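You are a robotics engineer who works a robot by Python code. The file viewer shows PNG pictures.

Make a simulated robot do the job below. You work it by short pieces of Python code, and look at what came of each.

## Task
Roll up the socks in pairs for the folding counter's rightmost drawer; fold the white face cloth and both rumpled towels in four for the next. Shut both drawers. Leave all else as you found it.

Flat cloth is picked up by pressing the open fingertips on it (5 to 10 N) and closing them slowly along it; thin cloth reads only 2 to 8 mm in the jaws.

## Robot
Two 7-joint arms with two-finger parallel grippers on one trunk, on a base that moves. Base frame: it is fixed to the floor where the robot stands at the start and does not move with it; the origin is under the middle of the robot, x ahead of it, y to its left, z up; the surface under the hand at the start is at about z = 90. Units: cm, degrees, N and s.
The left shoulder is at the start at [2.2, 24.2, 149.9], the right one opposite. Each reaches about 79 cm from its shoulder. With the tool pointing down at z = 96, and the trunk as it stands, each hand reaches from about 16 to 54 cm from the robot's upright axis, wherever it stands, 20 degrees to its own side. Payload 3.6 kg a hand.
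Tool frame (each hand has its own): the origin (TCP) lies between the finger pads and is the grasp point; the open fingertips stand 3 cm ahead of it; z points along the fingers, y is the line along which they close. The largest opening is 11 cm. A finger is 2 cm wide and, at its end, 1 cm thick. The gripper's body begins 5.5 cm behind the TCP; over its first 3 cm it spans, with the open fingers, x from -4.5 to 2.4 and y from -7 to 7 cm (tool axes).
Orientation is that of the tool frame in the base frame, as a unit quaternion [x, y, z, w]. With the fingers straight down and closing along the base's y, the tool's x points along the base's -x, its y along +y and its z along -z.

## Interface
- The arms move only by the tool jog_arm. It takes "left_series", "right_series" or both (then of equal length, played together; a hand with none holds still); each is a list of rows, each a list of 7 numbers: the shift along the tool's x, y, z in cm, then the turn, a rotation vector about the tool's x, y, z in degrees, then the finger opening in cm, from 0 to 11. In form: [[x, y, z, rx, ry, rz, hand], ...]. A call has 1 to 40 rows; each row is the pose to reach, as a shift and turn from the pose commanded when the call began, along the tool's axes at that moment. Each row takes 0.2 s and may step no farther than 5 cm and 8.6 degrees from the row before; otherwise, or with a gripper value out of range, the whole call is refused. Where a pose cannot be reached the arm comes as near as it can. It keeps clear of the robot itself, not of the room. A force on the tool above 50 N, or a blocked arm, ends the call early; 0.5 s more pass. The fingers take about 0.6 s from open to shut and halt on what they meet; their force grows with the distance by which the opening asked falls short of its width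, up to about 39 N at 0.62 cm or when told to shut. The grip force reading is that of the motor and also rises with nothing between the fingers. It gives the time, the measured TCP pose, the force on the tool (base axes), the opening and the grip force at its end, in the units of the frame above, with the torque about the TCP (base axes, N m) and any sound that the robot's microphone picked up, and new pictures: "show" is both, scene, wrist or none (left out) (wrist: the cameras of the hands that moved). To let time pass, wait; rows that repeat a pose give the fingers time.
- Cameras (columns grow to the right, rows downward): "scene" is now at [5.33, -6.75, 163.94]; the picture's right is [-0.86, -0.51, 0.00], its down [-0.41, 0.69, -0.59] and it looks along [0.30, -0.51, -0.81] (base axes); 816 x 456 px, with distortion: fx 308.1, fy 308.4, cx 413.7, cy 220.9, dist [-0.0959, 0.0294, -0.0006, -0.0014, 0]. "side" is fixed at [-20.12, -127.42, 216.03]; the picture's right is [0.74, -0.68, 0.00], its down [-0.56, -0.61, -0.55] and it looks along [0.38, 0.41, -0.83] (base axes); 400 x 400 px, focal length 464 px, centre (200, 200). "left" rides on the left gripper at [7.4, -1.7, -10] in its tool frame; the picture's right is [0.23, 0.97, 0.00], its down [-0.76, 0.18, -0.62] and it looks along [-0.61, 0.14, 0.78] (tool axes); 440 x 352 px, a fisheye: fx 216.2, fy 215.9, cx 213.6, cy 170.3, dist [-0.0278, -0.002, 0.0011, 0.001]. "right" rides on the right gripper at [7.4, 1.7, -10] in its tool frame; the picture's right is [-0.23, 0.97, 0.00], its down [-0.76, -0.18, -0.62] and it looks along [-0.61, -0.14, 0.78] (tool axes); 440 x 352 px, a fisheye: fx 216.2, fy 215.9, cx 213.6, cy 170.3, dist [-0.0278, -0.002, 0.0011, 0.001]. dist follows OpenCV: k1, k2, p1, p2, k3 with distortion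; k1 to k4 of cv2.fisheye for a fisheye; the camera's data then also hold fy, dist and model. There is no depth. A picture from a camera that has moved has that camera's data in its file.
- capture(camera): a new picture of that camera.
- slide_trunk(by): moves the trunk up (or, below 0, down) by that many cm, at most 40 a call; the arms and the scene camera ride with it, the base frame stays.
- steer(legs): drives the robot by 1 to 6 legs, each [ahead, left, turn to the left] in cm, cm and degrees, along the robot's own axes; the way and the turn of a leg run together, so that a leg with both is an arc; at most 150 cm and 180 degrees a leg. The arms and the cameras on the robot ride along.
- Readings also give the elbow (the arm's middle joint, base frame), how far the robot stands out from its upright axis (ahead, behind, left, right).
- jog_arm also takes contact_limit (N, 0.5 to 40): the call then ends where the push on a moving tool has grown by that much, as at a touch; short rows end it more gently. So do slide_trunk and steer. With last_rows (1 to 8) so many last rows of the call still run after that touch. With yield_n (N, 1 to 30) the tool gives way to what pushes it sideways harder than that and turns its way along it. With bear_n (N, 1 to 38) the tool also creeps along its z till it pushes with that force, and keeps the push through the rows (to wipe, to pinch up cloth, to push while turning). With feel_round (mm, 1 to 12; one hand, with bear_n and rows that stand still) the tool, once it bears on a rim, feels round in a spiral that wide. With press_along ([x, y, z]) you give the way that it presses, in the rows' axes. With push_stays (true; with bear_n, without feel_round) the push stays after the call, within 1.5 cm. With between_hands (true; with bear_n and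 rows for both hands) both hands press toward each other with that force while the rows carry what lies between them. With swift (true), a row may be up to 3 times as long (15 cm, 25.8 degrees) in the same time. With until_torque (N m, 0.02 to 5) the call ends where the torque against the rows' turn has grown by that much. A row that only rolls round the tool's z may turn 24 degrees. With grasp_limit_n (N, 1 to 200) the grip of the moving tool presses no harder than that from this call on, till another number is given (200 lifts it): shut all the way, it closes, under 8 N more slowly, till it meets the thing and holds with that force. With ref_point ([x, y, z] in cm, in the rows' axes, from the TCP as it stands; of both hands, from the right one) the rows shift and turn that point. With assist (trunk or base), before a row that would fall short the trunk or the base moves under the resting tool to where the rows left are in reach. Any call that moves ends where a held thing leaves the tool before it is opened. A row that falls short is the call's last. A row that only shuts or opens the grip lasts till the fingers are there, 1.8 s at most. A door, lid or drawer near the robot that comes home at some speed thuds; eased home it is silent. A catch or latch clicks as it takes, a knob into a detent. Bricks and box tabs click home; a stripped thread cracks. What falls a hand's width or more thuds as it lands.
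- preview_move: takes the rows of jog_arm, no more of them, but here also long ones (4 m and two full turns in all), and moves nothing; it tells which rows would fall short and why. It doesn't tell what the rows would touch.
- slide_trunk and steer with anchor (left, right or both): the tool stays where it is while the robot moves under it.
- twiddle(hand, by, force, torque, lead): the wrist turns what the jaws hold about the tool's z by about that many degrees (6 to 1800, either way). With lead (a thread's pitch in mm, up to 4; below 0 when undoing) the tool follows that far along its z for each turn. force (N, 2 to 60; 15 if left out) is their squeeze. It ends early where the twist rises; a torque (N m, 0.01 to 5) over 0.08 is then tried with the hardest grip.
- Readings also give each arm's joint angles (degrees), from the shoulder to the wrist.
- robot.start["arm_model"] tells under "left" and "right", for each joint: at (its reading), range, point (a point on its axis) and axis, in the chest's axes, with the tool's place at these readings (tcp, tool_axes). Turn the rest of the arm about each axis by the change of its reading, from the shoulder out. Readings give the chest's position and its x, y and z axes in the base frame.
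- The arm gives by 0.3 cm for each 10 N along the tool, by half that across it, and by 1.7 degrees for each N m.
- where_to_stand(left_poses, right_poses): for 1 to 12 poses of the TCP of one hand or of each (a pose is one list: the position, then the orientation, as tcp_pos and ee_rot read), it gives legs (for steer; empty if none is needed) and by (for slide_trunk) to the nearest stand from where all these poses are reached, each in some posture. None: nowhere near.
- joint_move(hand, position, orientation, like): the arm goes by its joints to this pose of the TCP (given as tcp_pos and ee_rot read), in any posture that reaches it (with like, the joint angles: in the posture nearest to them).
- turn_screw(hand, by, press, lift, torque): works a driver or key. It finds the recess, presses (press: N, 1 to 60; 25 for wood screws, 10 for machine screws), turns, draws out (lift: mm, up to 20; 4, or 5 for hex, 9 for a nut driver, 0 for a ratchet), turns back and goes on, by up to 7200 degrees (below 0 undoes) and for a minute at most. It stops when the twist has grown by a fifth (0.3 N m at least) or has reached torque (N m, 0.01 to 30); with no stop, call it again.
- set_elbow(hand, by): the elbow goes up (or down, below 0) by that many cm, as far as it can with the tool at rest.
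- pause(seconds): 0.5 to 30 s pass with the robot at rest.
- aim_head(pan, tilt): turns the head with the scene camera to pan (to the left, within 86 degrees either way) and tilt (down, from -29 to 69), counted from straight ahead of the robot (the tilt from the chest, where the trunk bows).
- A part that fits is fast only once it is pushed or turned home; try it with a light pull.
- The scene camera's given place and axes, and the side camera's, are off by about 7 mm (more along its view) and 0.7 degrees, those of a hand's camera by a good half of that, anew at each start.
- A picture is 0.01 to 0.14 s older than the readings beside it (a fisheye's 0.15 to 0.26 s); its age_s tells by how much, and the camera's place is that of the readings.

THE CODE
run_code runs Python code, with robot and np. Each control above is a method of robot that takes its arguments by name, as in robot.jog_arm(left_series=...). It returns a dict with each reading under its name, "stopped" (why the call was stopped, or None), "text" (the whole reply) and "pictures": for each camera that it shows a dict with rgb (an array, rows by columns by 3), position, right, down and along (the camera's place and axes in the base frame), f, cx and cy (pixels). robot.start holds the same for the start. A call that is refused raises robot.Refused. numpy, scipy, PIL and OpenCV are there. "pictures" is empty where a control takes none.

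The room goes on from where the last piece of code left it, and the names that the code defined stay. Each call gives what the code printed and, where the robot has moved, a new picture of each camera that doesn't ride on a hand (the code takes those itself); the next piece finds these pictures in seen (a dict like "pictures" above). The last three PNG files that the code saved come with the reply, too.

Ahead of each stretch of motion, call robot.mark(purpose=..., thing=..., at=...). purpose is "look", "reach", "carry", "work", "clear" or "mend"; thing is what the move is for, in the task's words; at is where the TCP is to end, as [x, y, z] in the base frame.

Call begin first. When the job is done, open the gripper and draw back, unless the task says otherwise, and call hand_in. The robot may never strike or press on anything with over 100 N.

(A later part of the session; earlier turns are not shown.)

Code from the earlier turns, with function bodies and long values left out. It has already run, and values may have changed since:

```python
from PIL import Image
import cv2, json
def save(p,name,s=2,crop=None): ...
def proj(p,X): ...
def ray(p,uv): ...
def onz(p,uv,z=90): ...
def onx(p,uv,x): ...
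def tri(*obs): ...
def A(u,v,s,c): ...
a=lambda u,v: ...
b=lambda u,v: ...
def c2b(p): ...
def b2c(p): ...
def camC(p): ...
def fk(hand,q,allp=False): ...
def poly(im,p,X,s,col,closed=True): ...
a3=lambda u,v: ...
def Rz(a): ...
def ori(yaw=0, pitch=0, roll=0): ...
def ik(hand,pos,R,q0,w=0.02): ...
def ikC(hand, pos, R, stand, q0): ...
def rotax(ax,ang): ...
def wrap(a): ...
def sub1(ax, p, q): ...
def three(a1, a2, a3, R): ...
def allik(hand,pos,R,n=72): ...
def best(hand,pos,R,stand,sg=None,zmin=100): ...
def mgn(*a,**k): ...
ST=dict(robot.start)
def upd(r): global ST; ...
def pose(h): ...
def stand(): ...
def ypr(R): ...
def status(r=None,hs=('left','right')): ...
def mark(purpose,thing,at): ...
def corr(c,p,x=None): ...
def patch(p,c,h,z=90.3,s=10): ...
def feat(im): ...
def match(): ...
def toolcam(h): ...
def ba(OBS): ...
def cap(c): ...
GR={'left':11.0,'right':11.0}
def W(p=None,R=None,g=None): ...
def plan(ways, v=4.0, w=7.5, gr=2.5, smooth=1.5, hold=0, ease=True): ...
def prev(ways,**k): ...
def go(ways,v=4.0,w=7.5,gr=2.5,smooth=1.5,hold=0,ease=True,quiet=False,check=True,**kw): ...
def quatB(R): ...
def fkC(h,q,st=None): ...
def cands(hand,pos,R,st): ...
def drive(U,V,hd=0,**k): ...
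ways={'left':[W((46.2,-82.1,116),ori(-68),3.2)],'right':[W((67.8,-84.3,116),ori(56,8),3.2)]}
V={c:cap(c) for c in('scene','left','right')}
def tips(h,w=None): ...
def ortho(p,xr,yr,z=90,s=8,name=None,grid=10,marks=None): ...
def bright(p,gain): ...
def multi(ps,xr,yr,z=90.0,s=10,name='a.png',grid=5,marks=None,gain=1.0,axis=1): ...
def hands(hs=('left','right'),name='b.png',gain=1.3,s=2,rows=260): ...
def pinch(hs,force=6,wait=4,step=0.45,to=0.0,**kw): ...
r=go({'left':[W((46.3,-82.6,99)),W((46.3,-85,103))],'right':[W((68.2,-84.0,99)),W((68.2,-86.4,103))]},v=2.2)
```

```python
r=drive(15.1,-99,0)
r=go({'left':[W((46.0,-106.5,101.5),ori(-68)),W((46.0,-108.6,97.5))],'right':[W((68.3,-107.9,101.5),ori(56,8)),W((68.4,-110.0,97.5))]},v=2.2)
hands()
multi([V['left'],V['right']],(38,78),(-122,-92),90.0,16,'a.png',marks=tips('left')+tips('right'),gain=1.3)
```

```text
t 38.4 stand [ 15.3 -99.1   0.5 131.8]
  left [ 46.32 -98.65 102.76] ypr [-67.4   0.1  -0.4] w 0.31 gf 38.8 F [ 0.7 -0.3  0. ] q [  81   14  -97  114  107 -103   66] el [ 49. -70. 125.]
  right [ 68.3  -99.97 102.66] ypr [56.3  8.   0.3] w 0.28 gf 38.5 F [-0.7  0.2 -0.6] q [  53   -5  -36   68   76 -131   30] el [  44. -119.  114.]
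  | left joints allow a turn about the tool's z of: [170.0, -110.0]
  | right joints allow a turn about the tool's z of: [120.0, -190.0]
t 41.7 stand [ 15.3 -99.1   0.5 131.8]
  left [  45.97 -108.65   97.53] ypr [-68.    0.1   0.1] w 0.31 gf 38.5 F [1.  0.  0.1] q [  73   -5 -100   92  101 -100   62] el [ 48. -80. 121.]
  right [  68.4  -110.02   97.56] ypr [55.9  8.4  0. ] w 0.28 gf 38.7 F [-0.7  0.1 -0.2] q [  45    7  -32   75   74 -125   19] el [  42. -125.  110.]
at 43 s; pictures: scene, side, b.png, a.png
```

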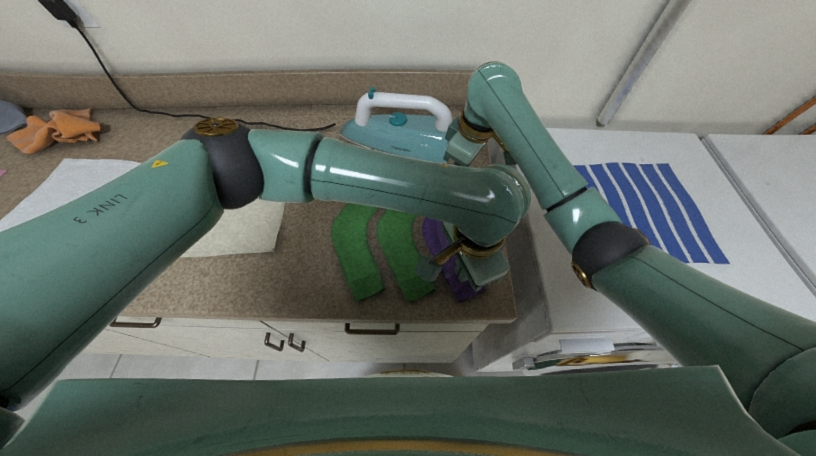

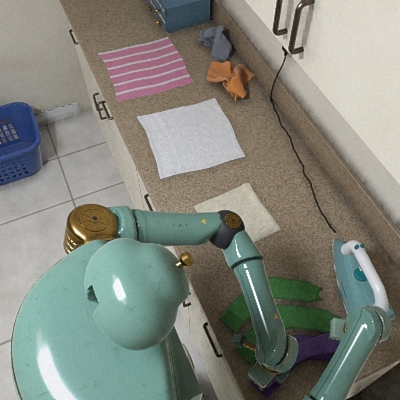

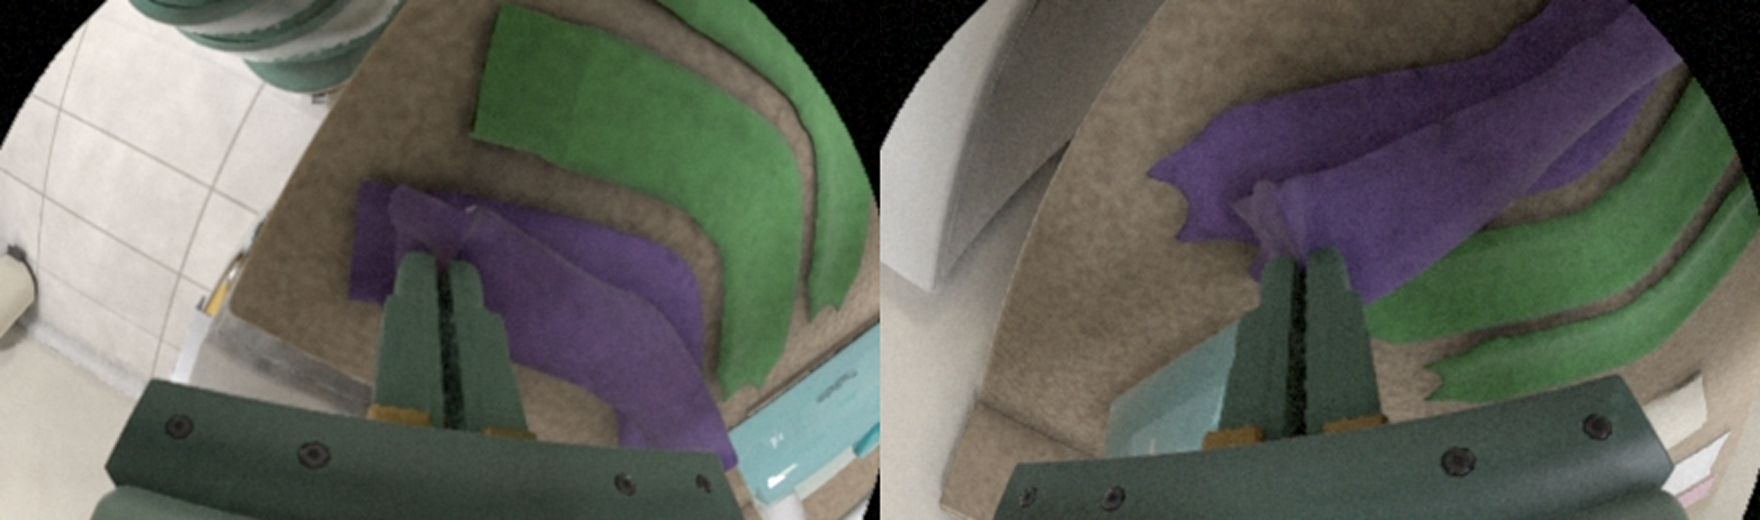

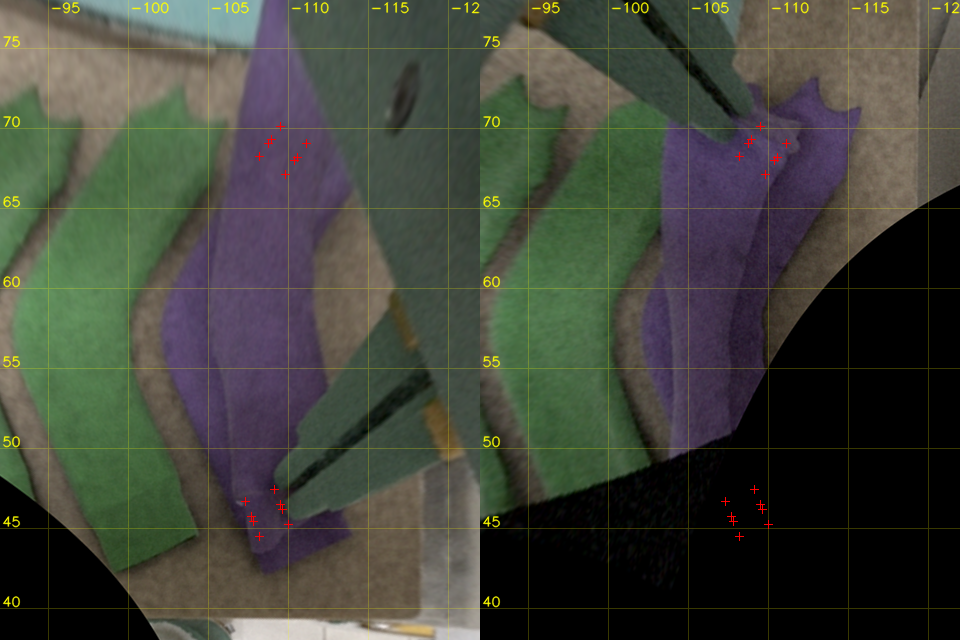

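```python
r=go({'left':[W((46.05,-109.3,95)),W((46.05,-110.15,93.45))],'right':[W((68.2,-110.6,95)),W((68.1,-111.45,93.5))]},v=1.2)
def spread(hs,to,force=2,step=0.6,wait=1):
    n=int(np.ceil(max(to-ST[h+'_grip_width'] for h in hs)/step));out={}
    for h in hs: out[h+'_series']=[[0,0,0,0,0,0,float(GR[h])]]*wait+[[0,0,0,0,0,0,float(g)] for g in np.linspace(ST[h+'_grip_width'],to,n+1)[1:]]+[[0,0,0,0,0,0,to]]
    r=upd(robot.jog_arm(**out,bear_n=force))
    for h in hs: GR[h]=to
    status(r,hs);return r
mark('clear','purple sock',(46.05,-110.15,98))
r=spread(['left','right'],3.2,force=2)
hands(name='c.png')
r=go({'left':[W((46.05,-110.1,96.5)),W((46.2,-105,99))],'right':[W((68.1,-111.4,96.5)),W((68.2,-106.5,99))]},v=2.5)
hands()
multi([V['left'],V['right']],(38,78),(-122,-84),90.0,16,'a.png',gain=1.3)
```

```text
| left joints allow a turn about the tool's z of: [230.0, -110.0]
  | right joints allow a turn about the tool's z of: [120.0, -180.0]
t 49.0 stand [ 15.3 -99.1   0.5 131.8]
  left [  45.95 -110.11   93.51] ypr [-68.    0.1   0.1] w 0.31 gf 39.1 F [ 0.9 -0.1  0.6] q [  68   -8 -101   84   95  -97   58] el [ 46. -82. 118.]
  right [  68.03 -111.48   93.57] ypr [55.9  8.4  0. ] w 0.28 gf 38.8 F [-0.1  0.3  0.3] q [  42    9  -33   72   69 -116   12] el [  41. -126.  109.]
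  | left_mean force: [0.08, -0.3, 1.48]
  | right_mean force: [-0.17, 0.18, 1.34]
  | left joints allow a turn about the tool's z of: [230.0, -110.0]
  | right joints allow a turn about the tool's z of: [120.0, -180.0]
t 56.4 stand [ 15.3 -99.1   0.5 131.8]
  left [  46.   -110.14   93.31] ypr [-68.    0.2  -0. ] w 3.19 gf 0.0 F [-0.2 -0.2  1.4] q [  68   -8 -101   84   95  -97   57] el [ 46. -82. 118.]
  right [  68.05 -111.46   93.3 ] ypr [55.9  8.2  0.1] w 3.14 gf 0.0 F [0.4 0.3 2.4] q [  42    9  -33   72   69 -115   11] el [  41. -126.  109.]
  | left joints allow a turn about the tool's z of: [240.0, -110.0]
  | right joints allow a turn about the tool's z of: [130.0, -190.0]
t 58.2 stand [ 15.3 -99.1   0.5 131.8]
  left [  46.21 -104.99   98.96] ypr [-67.9   0.2  -0. ] w 3.19 gf 0.0 F [-0.  -0.3  0.1] q [  76    2 -100  100  102 -100   64] el [ 49. -76. 122.]
  right [  68.18 -106.45   98.89] ypr [55.9  8.2  0.1] w 3.16 gf 0.0 F [ 0.2  0.1 -0.4] q [  47    4  -34   74   75 -127   24] el [  43. -123.  111.]
at 58 s; pictures: scene, side, c.png, b.png, a.png
```

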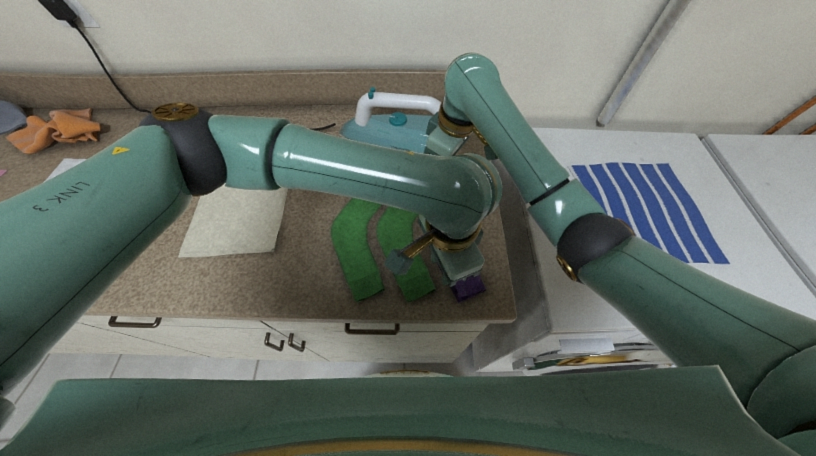

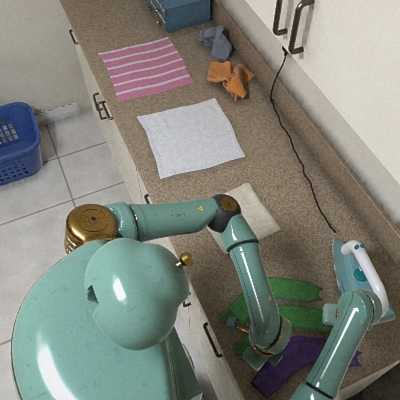

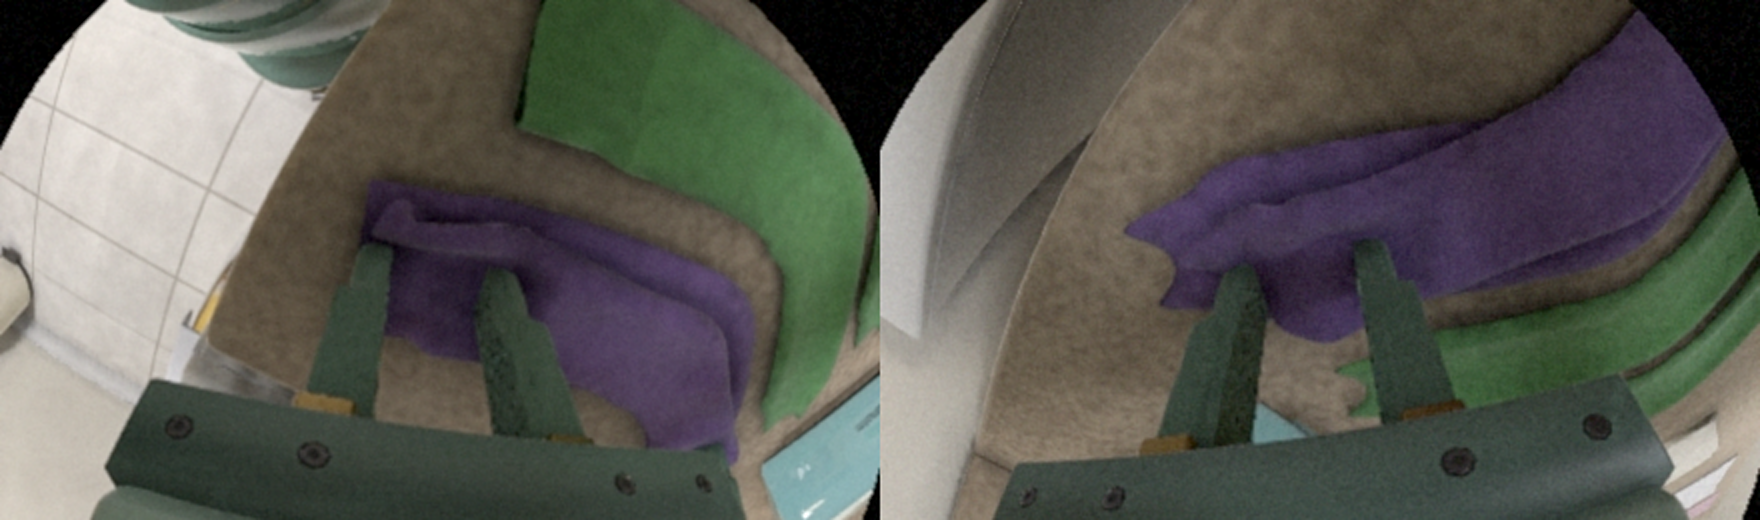

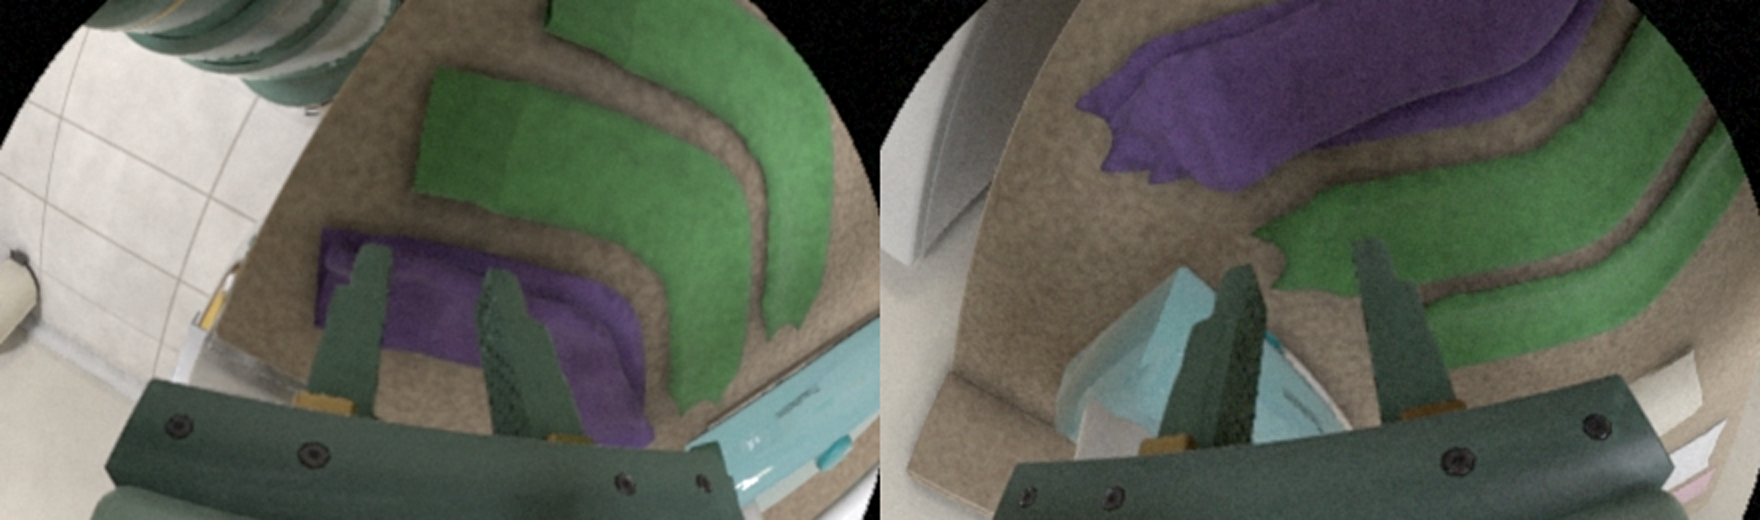

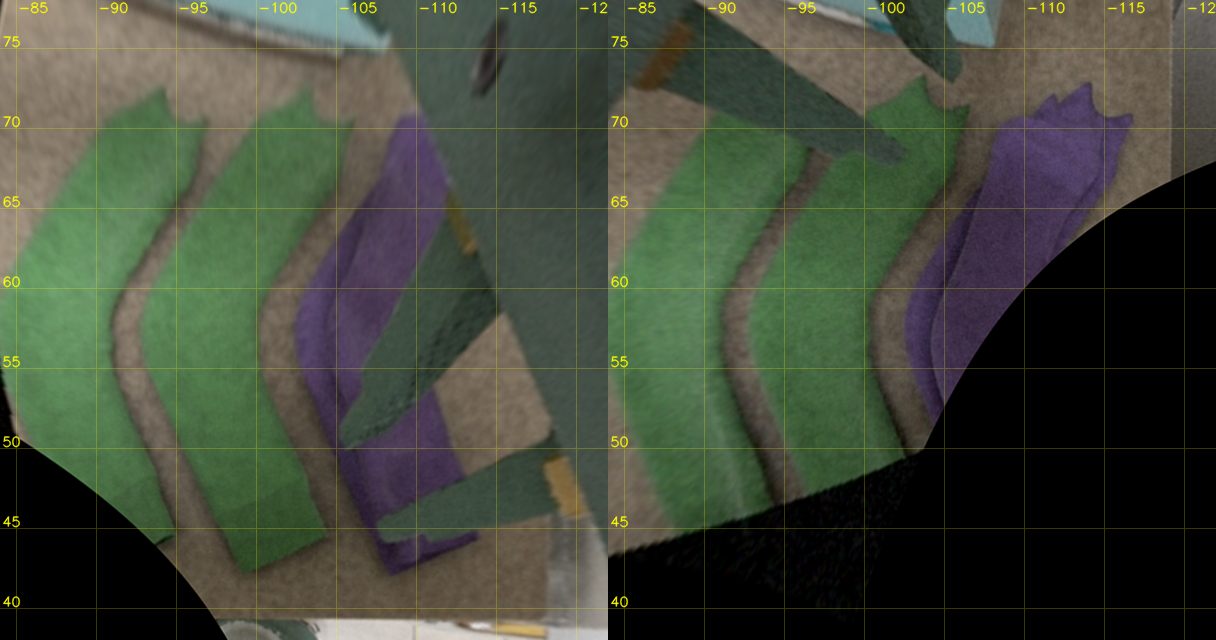

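```python
mark('reach','green sock',(46.2,-91.4,93))
ways={'left':[W((46.3,-93,98)),W((46.3,-91.45,96)),W((46.3,-91.45,93.7))],'right':[W((68.2,-94.5,98)),W((68.15,-92.9,96)),W((68.15,-92.9,93.8))]}
r=go(ways,v=3)
r=pinch(['left','right'],wait=3)
hands()
```

```text
| left joints allow a turn about the tool's z of: [220.0, -110.0]
  | right joints allow a turn about the tool's z of: [150.0, -190.0]
t 60.4 stand [ 15.3 -99.1   0.5 131.8]
  left [ 46.38 -91.37  93.78] ypr [-68.   -0.   -0.2] w 3.19 gf 0.1 F [ 0.2 -0.3  0. ] q [  70   26 -102  115   90  -95   54] el [ 45. -63. 120.]
  right [ 68.22 -92.9   93.79] ypr [55.9  8.2 -0. ] w 3.16 gf 0.1 F [ 0.1 -0.1  0. ] q [ 55 -15 -44  41  58 -99  14] el [  44. -113.  115.]
  | left_mean force: [0.24, -0.31, 4.77]
  | right_mean force: [-0.46, -0.1, 4.84]
  | left joints allow a turn about the tool's z of: [220.0, -120.0]
  | right joints allow a turn about the tool's z of: [160.0, -180.0]
t 64.6 stand [ 15.3 -99.1   0.5 131.8]
  left [ 46.34 -91.48  93.03] ypr [-67.9   0.3   0.2] w 0.31 gf 38.3 F [2.  0.1 6.2] q [  69   26 -102  114   88  -94   53] el [ 45. -63. 119.]
  right [ 68.22 -92.77  93.05] ypr [56.   7.9 -0.2] w 0.28 gf 38.9 F [-1.2 -1.   6.6] q [ 56 -16 -44  37  57 -96  12] el [  44. -112.  116.]
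at 66 s; pictures: scene, side, b.png
```

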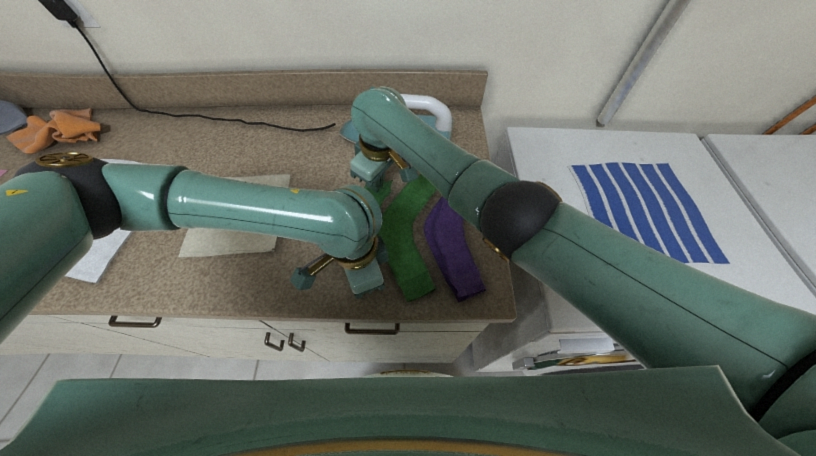

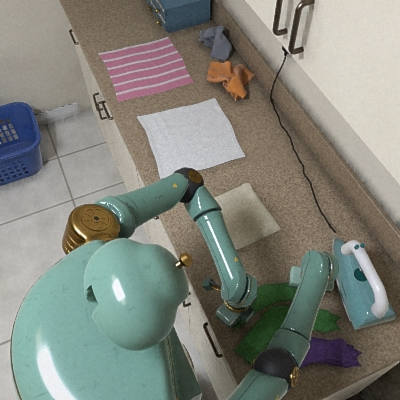

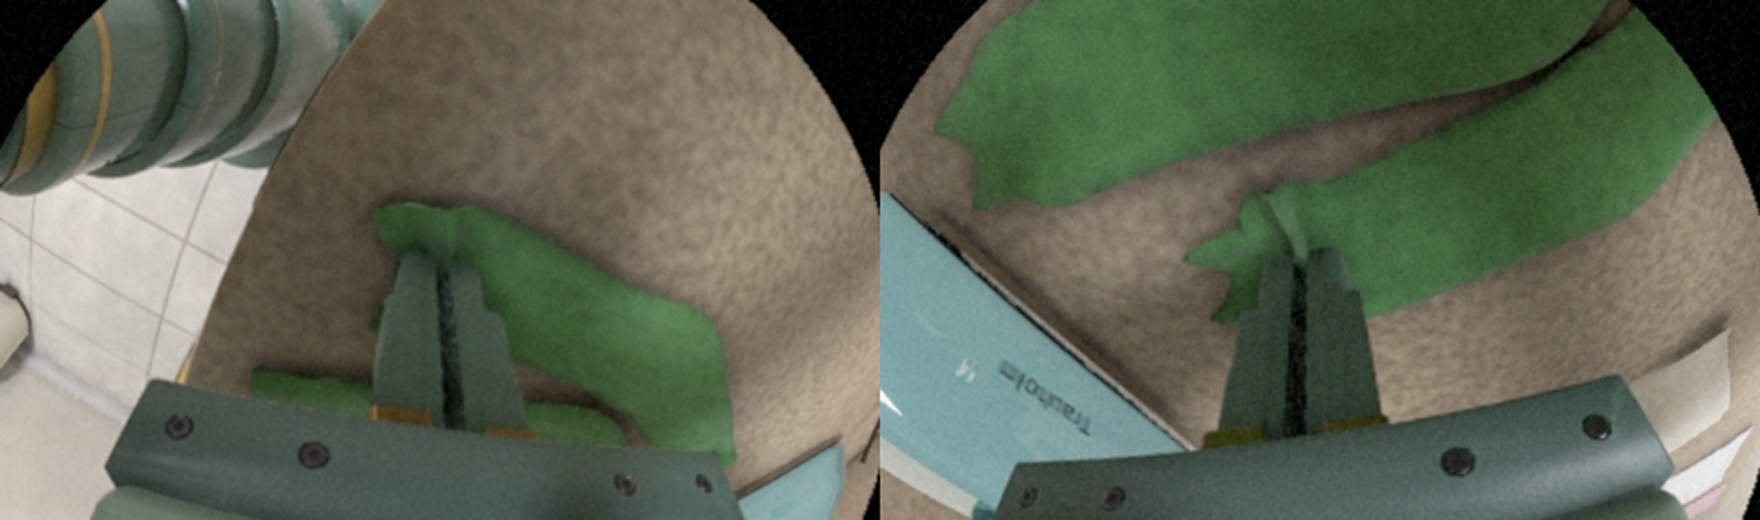

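```python
mark('carry','green sock',(47.4,-100.3,93.5))
r=go({'left':[W((46.4,-91.6,97.3)),W((46.4,-97,97.6)),W((47.0,-99.3,95.6)),W((47.45,-100.3,93.5))],
      'right':[W((68.15,-92.9,97.3)),W((68.1,-98.3,97.6)),W((67.45,-100.5,95.6)),W((67.0,-101.4,93.5))]},v=1.6)
hands(name='c.png')
def spread(hs,to,force=2,step=0.6,wait=1,shift={}):
    n=int(np.ceil(max(to-ST[h+'_grip_width'] for h in hs)/step));out={}
    for h in hs:
        w0=ST[h+'_grip_width'];s=shift.get(h,0)
        out[h+'_series']=[[0,0,0,0,0,0,float(GR[h])]]*wait+[[0,float(s*(g-w0)/(to-w0)),0,0,0,0,float(g)] for g in np.linspace(w0,to,n+1)[1:]]+[[0,float(s),0,0,0,0,to]]
    r=upd(robot.jog_arm(**out,bear_n=force))
    for h in hs: GR[h]=to
    status(r,hs);return r
mark('clear','green sock',(46.2,-100.8,99))
r=spread(['left','right'],3.2,force=2,shift={'left':-1.3,'right':-1.3})
r=go({'left':[W((46.2,-100.8,96.5)),W((47,-97,102))],'right':[W((68.1,-102.2,96.5)),W((66,-106,103))]},v=2.5)
hands()
multi([V['left'],V['right']],(38,78),(-122,-88),90.0,16,'a.png',gain=1.3)
```

```text
| left joints allow a turn about the tool's z of: [220.0, -110.0]
  | right joints allow a turn about the tool's z of: [130.0, -190.0]
t 69.2 stand [ 15.3 -99.1   0.5 131.8]
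  left [  47.34 -100.26   93.29] ypr [-68.    0.3   0.2] w 0.31 gf 38.8 F [0.4 0.3 2.2] q [  70   10 -102  101   92  -95   56] el [ 47. -72. 119.]
  right [  67.05 -101.45   93.38] ypr [56.1  8.2 -0.3] w 0.28 gf 39.0 F [0.7 1.  5.2] q [  45   -2  -39   65   63 -112   18] el [  42. -120.  110.]
  | left joints allow a turn about the tool's z of: [230.0, -110.0]
  | right joints allow a turn about the tool's z of: [150.0, -190.0]
t 72.3 stand [ 15.3 -99.1   0.5 131.8]
  left [  46.19 -100.71   93.28] ypr [-68.    0.3   0.3] w 3.22 gf 0.0 F [ 0.8 -0.3  1.3] q [  70    9 -103  102   92  -96   59] el [ 47. -72. 119.]
  right [  68.08 -102.16   93.45] ypr [56.   7.9 -0. ] w 3.22 gf 0.0 F [-0.8  0.3  1.6] q [  47   -2  -38   62   63 -111   16] el [  42. -120.  111.]
  | left joints allow a turn about the tool's z of: [250.0, -110.0]
  | right joints allow a turn about the tool's z of: [140.0, -210.0]
t 74.1 stand [ 15.3 -99.1   0.5 131.8]
  left [ 47.08 -97.05 101.96] ypr [-67.9   0.2   0.2] w 3.22 gf 0.1 F [ 0.2 -0.5 -0.1] q [  82   17  -99  115  105 -100   62] el [ 49. -68. 125.]
  right [  66.02 -106.06  102.92] ypr [56.   8.  -0.1] w 3.22 gf 0.2 F [ 0.4  0.  -0.4] q [  46    3  -32   84   86 -144   38] el [  42. -123.  110.]
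at 74 s; pictures: scene, side, c.png, b.png, a.png
```

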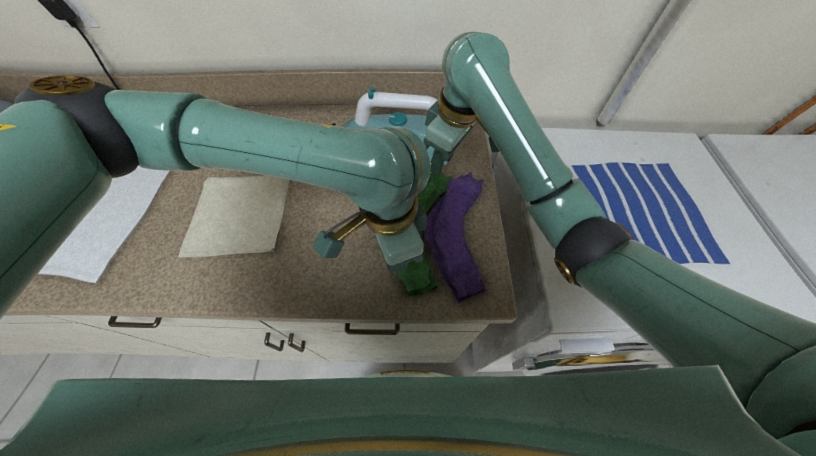

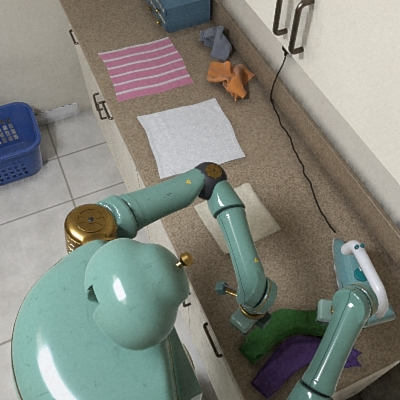

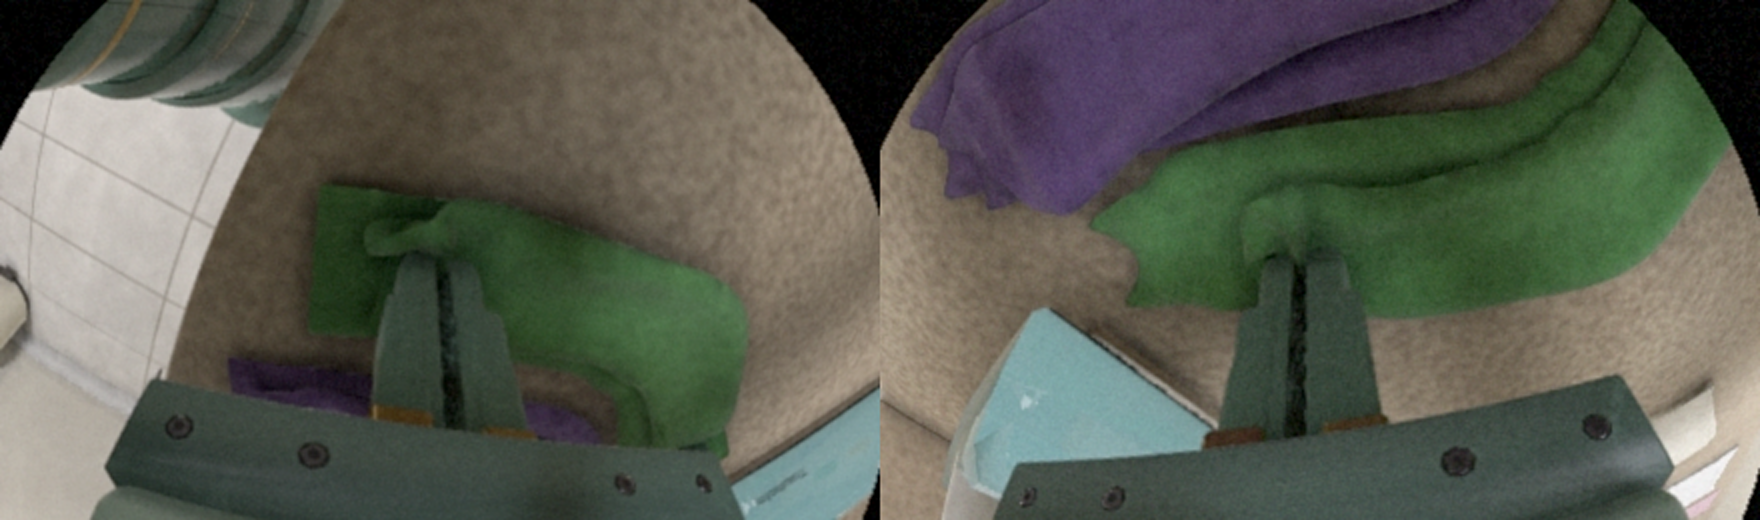

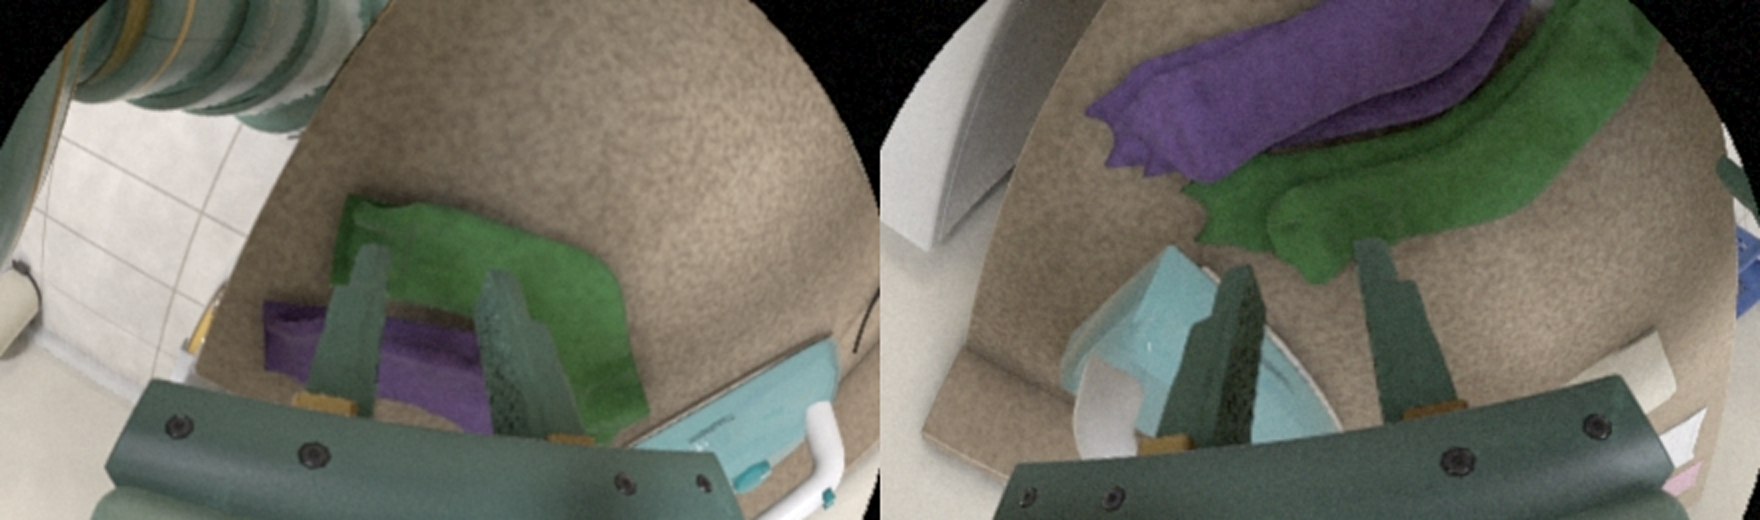

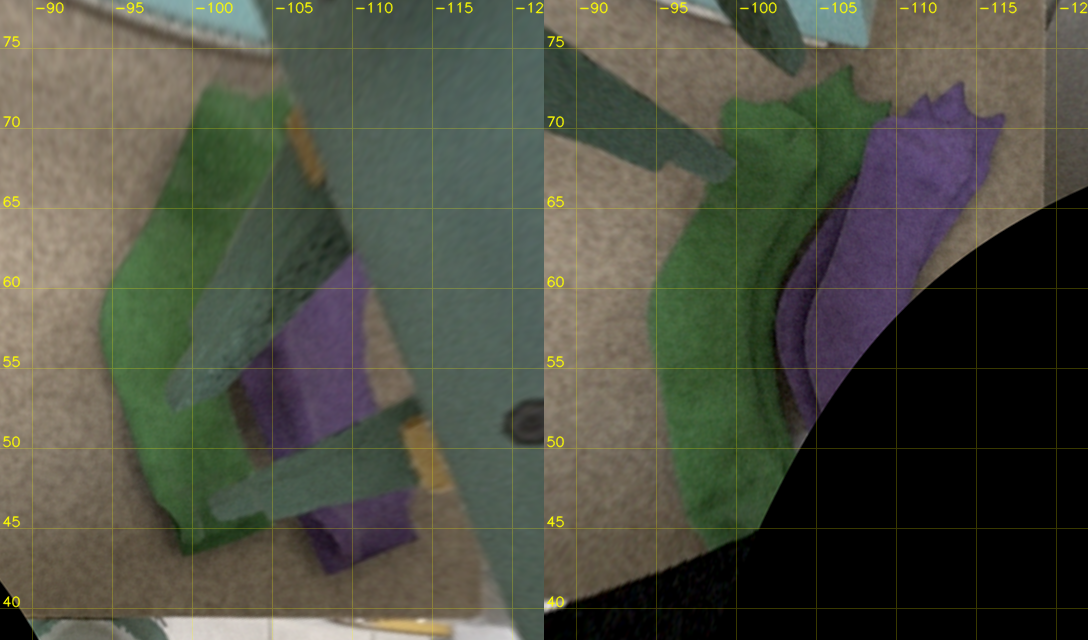

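```python
def avg(c,n=4):
    ps=[cap(c) for i in range(n)];p=dict(ps[0]);p['rgb']=np.mean([q['rgb'] for q in ps],0).round().astype(np.uint8);return p
V['right']=avg('right');V['left']=avg('left');V['scene']=avg('scene')
save(bright(V['right'],1.6),'a.png',5,crop=(80,0,400,170))
save(bright(V['left'],1.6),'b.png',5,crop=(110,70,360,240))
save(bright(V['scene'],1.6),'c.png',6,crop=(370,150,510,320))
print(ST['time'])
```

```text
74.1
at 74 s; pictures: a.png, b.png, c.png
```

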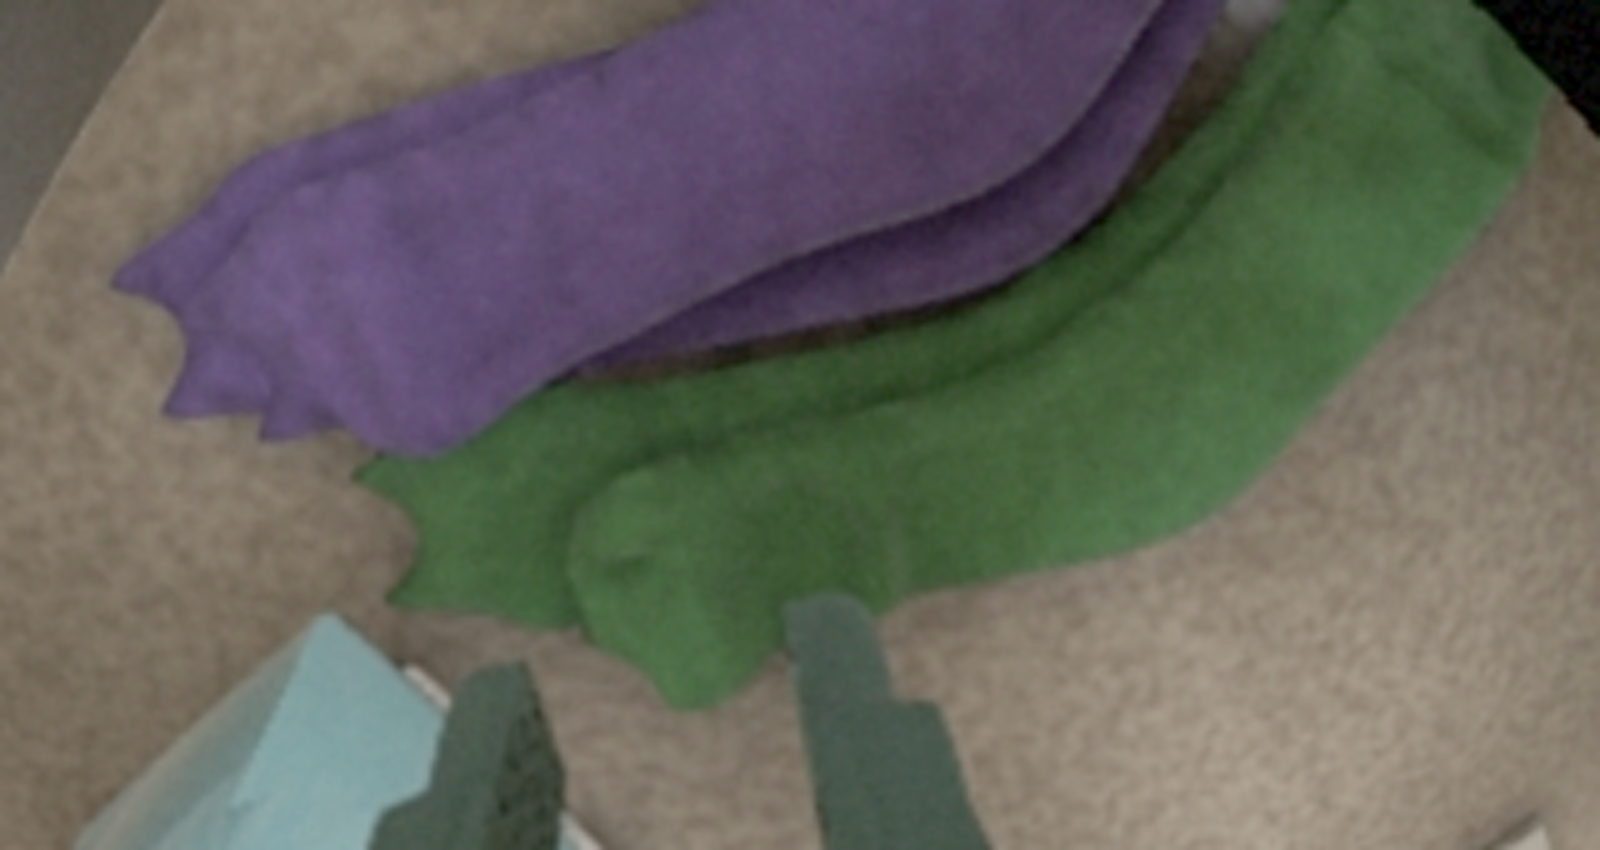

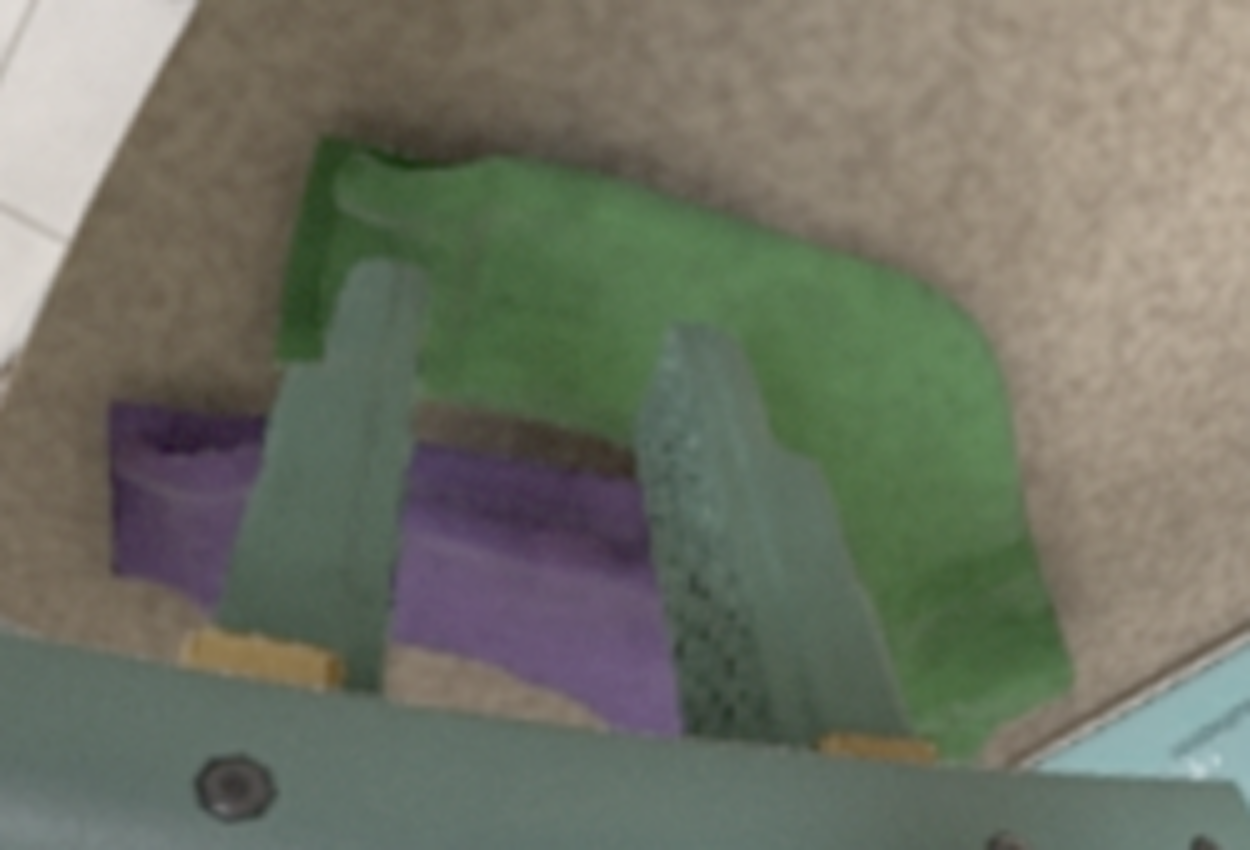

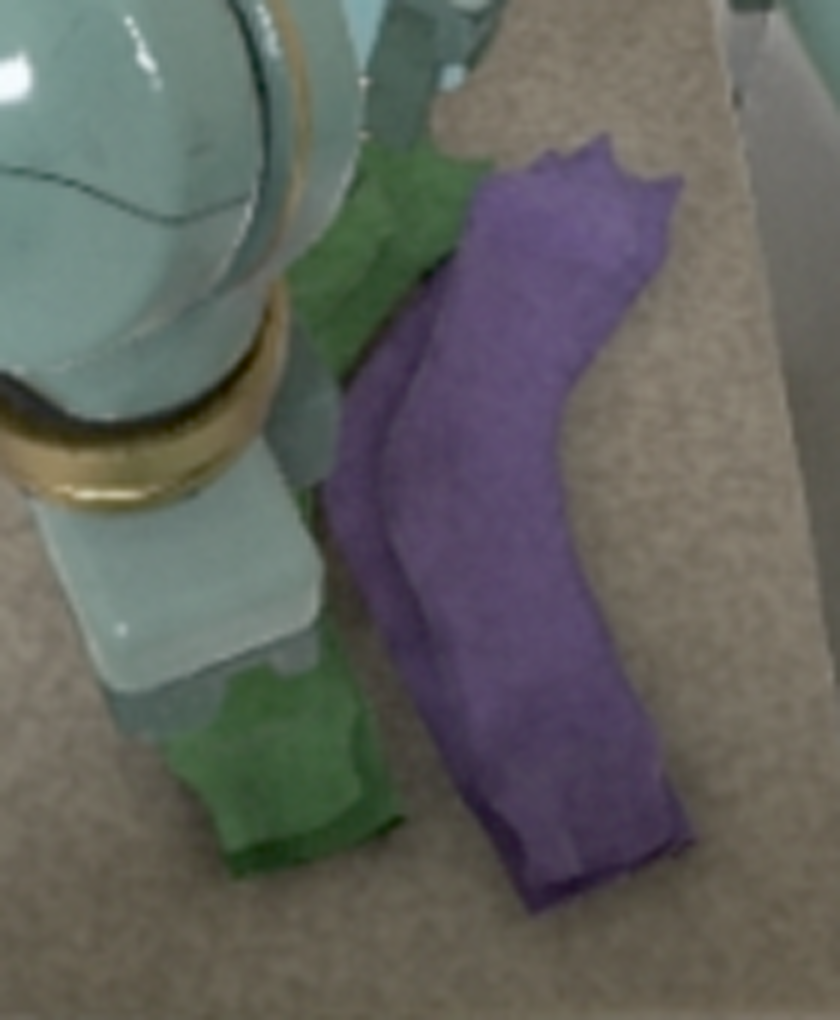

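```python
def rori(h,d,lean,pitch=0):
    # d: rolling direction (deg from +U), lean>0: the hand's body leans along d
    return ori(d+90,pitch,lean) if h=='right' else ori(d-90,pitch,-lean)
def tipto(tip,R): return np.array(tip,float)-3*R[:,2]
for st in[(15.3,-99,0,132),(15.3,-99,0,142),(15.3,-99,0,150),(12,-90,0,142)]:
    print(st)
    for h in('left','right'):
        for (U,V_,d) in[(45,-101,18),(52,-99,18),(52,-99,-30),(52,-109,20),(52,-109,-30)]:
            print('  ',h,(U,V_,d),[mgn(h,tipto((U,V_,91.5),rori(h,d,l)),rori(h,d,l),st,-1) for l in(-40,-20,0,30,45,55)])
```

```text
(15.3, -99, 0, 132)
   left (45, -101, 18) [23, 29, 33, 34, 30, 23]
   left (52, -99, 18) [29, 33, 35, 31, 21, -1]
   left (52, -99, -30) [28, 36, 35, 14, -1, -1]
   left (52, -109, 20) [9, 13, 16, 11, -1, -1]
   left (52, -109, -30) [32, 25, 16, -1, -1, -1]
   right (45, -101, 18) [19, 23, 36, 29, 19, 4]
   right (52, -99, 18) [30, 37, 35, 17, -1, -1]
   right (52, -99, -30) [23, 30, 35, 36, 29, 21]
   right (52, -109, 20) [20, 26, 41, 35, 17, -1]
   right (52, -109, -30) [33, 33, 41, 44, 29, 20]
(15.3, -99, 0, 142)
   left (45, -101, 18) [25, 28, 31, 28, 18, -1]
   left (52, -99, 18) [27, 30, 31, 20, -1, -1]
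   left (52, -99, -30) [46, 40, 31, -1, -1, -1]
   left (52, -109, 20) [5, 10, 11, -1, -1, -1]
   left (52, -109, -30) [29, 22, 11, -1, -1, -1]
   right (45, -101, 18) [38, 39, 38, 23, -1, -1]
   right (52, -99, 18) [42, 38, 31, -1, -1, -1]
   right (52, -99, -30) [21, 27, 31, 26, -1, -1]
   right (52, -109, 20) [39, 42, 48, 26, -1, -1]
   right (52, -109, -30) [39, 45, 48, 42, 22, -1]
(15.3, -99, 0, 150)
   left (45, -101, 18) [20, 25, 26, 15, -1, -1]
   left (52, -99, 18) [21, 24, 24, -1, -1, -1]
   left (52, -99, -30) [40, 35, 24, -1, -1, -1]
   left (52, -109, 20) [-1, -1, -1, -1, -1, -1]
   left (52, -109, -30) [23, 16, -1, -1, -1, -1]
   right (45, -101, 18) [43, 40, 34, -1, -1, -1]
   right (52, -99, 18) [37, 33, 24, -1, -1, -1]
   right (52, -99, -30) [14, 21, 24, -1, -1, -1]
   right (52, -109, 20) [53, 50, 41, -1, -1, -1]
   right (52, -109, -30) [33, 39, 41, 21, -1, -1]
(12, -90, 0, 142)
   left (45, -101, 18) [6, 10, 12, -1, -1, -1]
   left (52, -99, 18) [7, 10, 9, -1, -1, -1]
   left (52, -99, -30) [30, 23, 9, -1, -1, -1]
   left (52, -109, 20) [-1, -1, -1, -1, -1, -1]
   left (52, -109, -30) [9, -1, -1, -1, -1, -1]
   right (45, -101, 18) [33, 35, 47, 35, -1, -1]
   right (52, -99, 18) [44, 49, 43, -1, -1, -1]
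   right (52, -99, -30) [36, 41, 43, 34, -1, -1]
   right (52, -109, 20) [41, 44, 58, 33, -1, -1]
   right (52, -109, -30) [47, 47, 58, 46, -1, -1]
at 74 s; pictures: none, as the robot has not moved
```

```python
ZC=89.8   # counter, as the arms feel it
def frame(o,d):
    e=np.array([np.cos(np.radians(d)),np.sin(np.radians(d)),0]);n=np.array([-e[1],e[0],0]);o=np.array([o[0],o[1],ZC])
    return lambda s,z,t=0:o+e*s+n*t+np.array([0,0,z])
def TW(h,F,d,s,z,lean,g=None,t=0,pitch=0):
    R=rori(h,d,lean,pitch);return W(tipto(F(s,z,t),R),R,g)
F=frame((44.1,-101.9),16)
Rp=ori(100,35)
print(best('right',(47,-118,101),Rp,stand(),-1))
ways={'left':[TW('left',F,16,2.2,5,-4,4.5),TW('left',F,16,1.85,2.5,-7,4.5)],'right':[W((56,-114,103),ori(80,22),5.5),W((47,-118,101),Rp,8)]}
mark('reach','green socks',tipto(F(1.85,0.4),rori('left',16,-7)))
r=go(ways,v=3)
hands()
multi([V['left']],(38,60),(-114,-90),90.2,24,'a.png',gain=1.4,marks=tips('left'))
```

```text
(25, [85, 64, -114, 119, 118, -50, -47], [34, -150, 129])
  | left joints allow a turn about the tool's z of: [230.0, -110.0]
  | right joints allow a turn about the tool's z of: [200.0, -170.0]
t 77.0 stand [ 15.3 -99.1   0.5 131.8]
  left [  45.45 -101.49   95.3 ] ypr [-74.1  -0.1   6.6] w 4.37 gf 0.0 F [-0.3 -0.3 -0.1] q [  73    6 -105  106   91 -101   63] el [ 48. -74. 120.]
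  right [  46.97 -118.06  100.93] ypr [100.1  34.9  -0.1] w 8.04 gf 0.0 F [ 1.1 -0.3 -0.4] q [   7   29   -7  123  119 -134  -12] el [  24. -138.  105.]
at 77 s; pictures: scene, side, b.png, a.png
```

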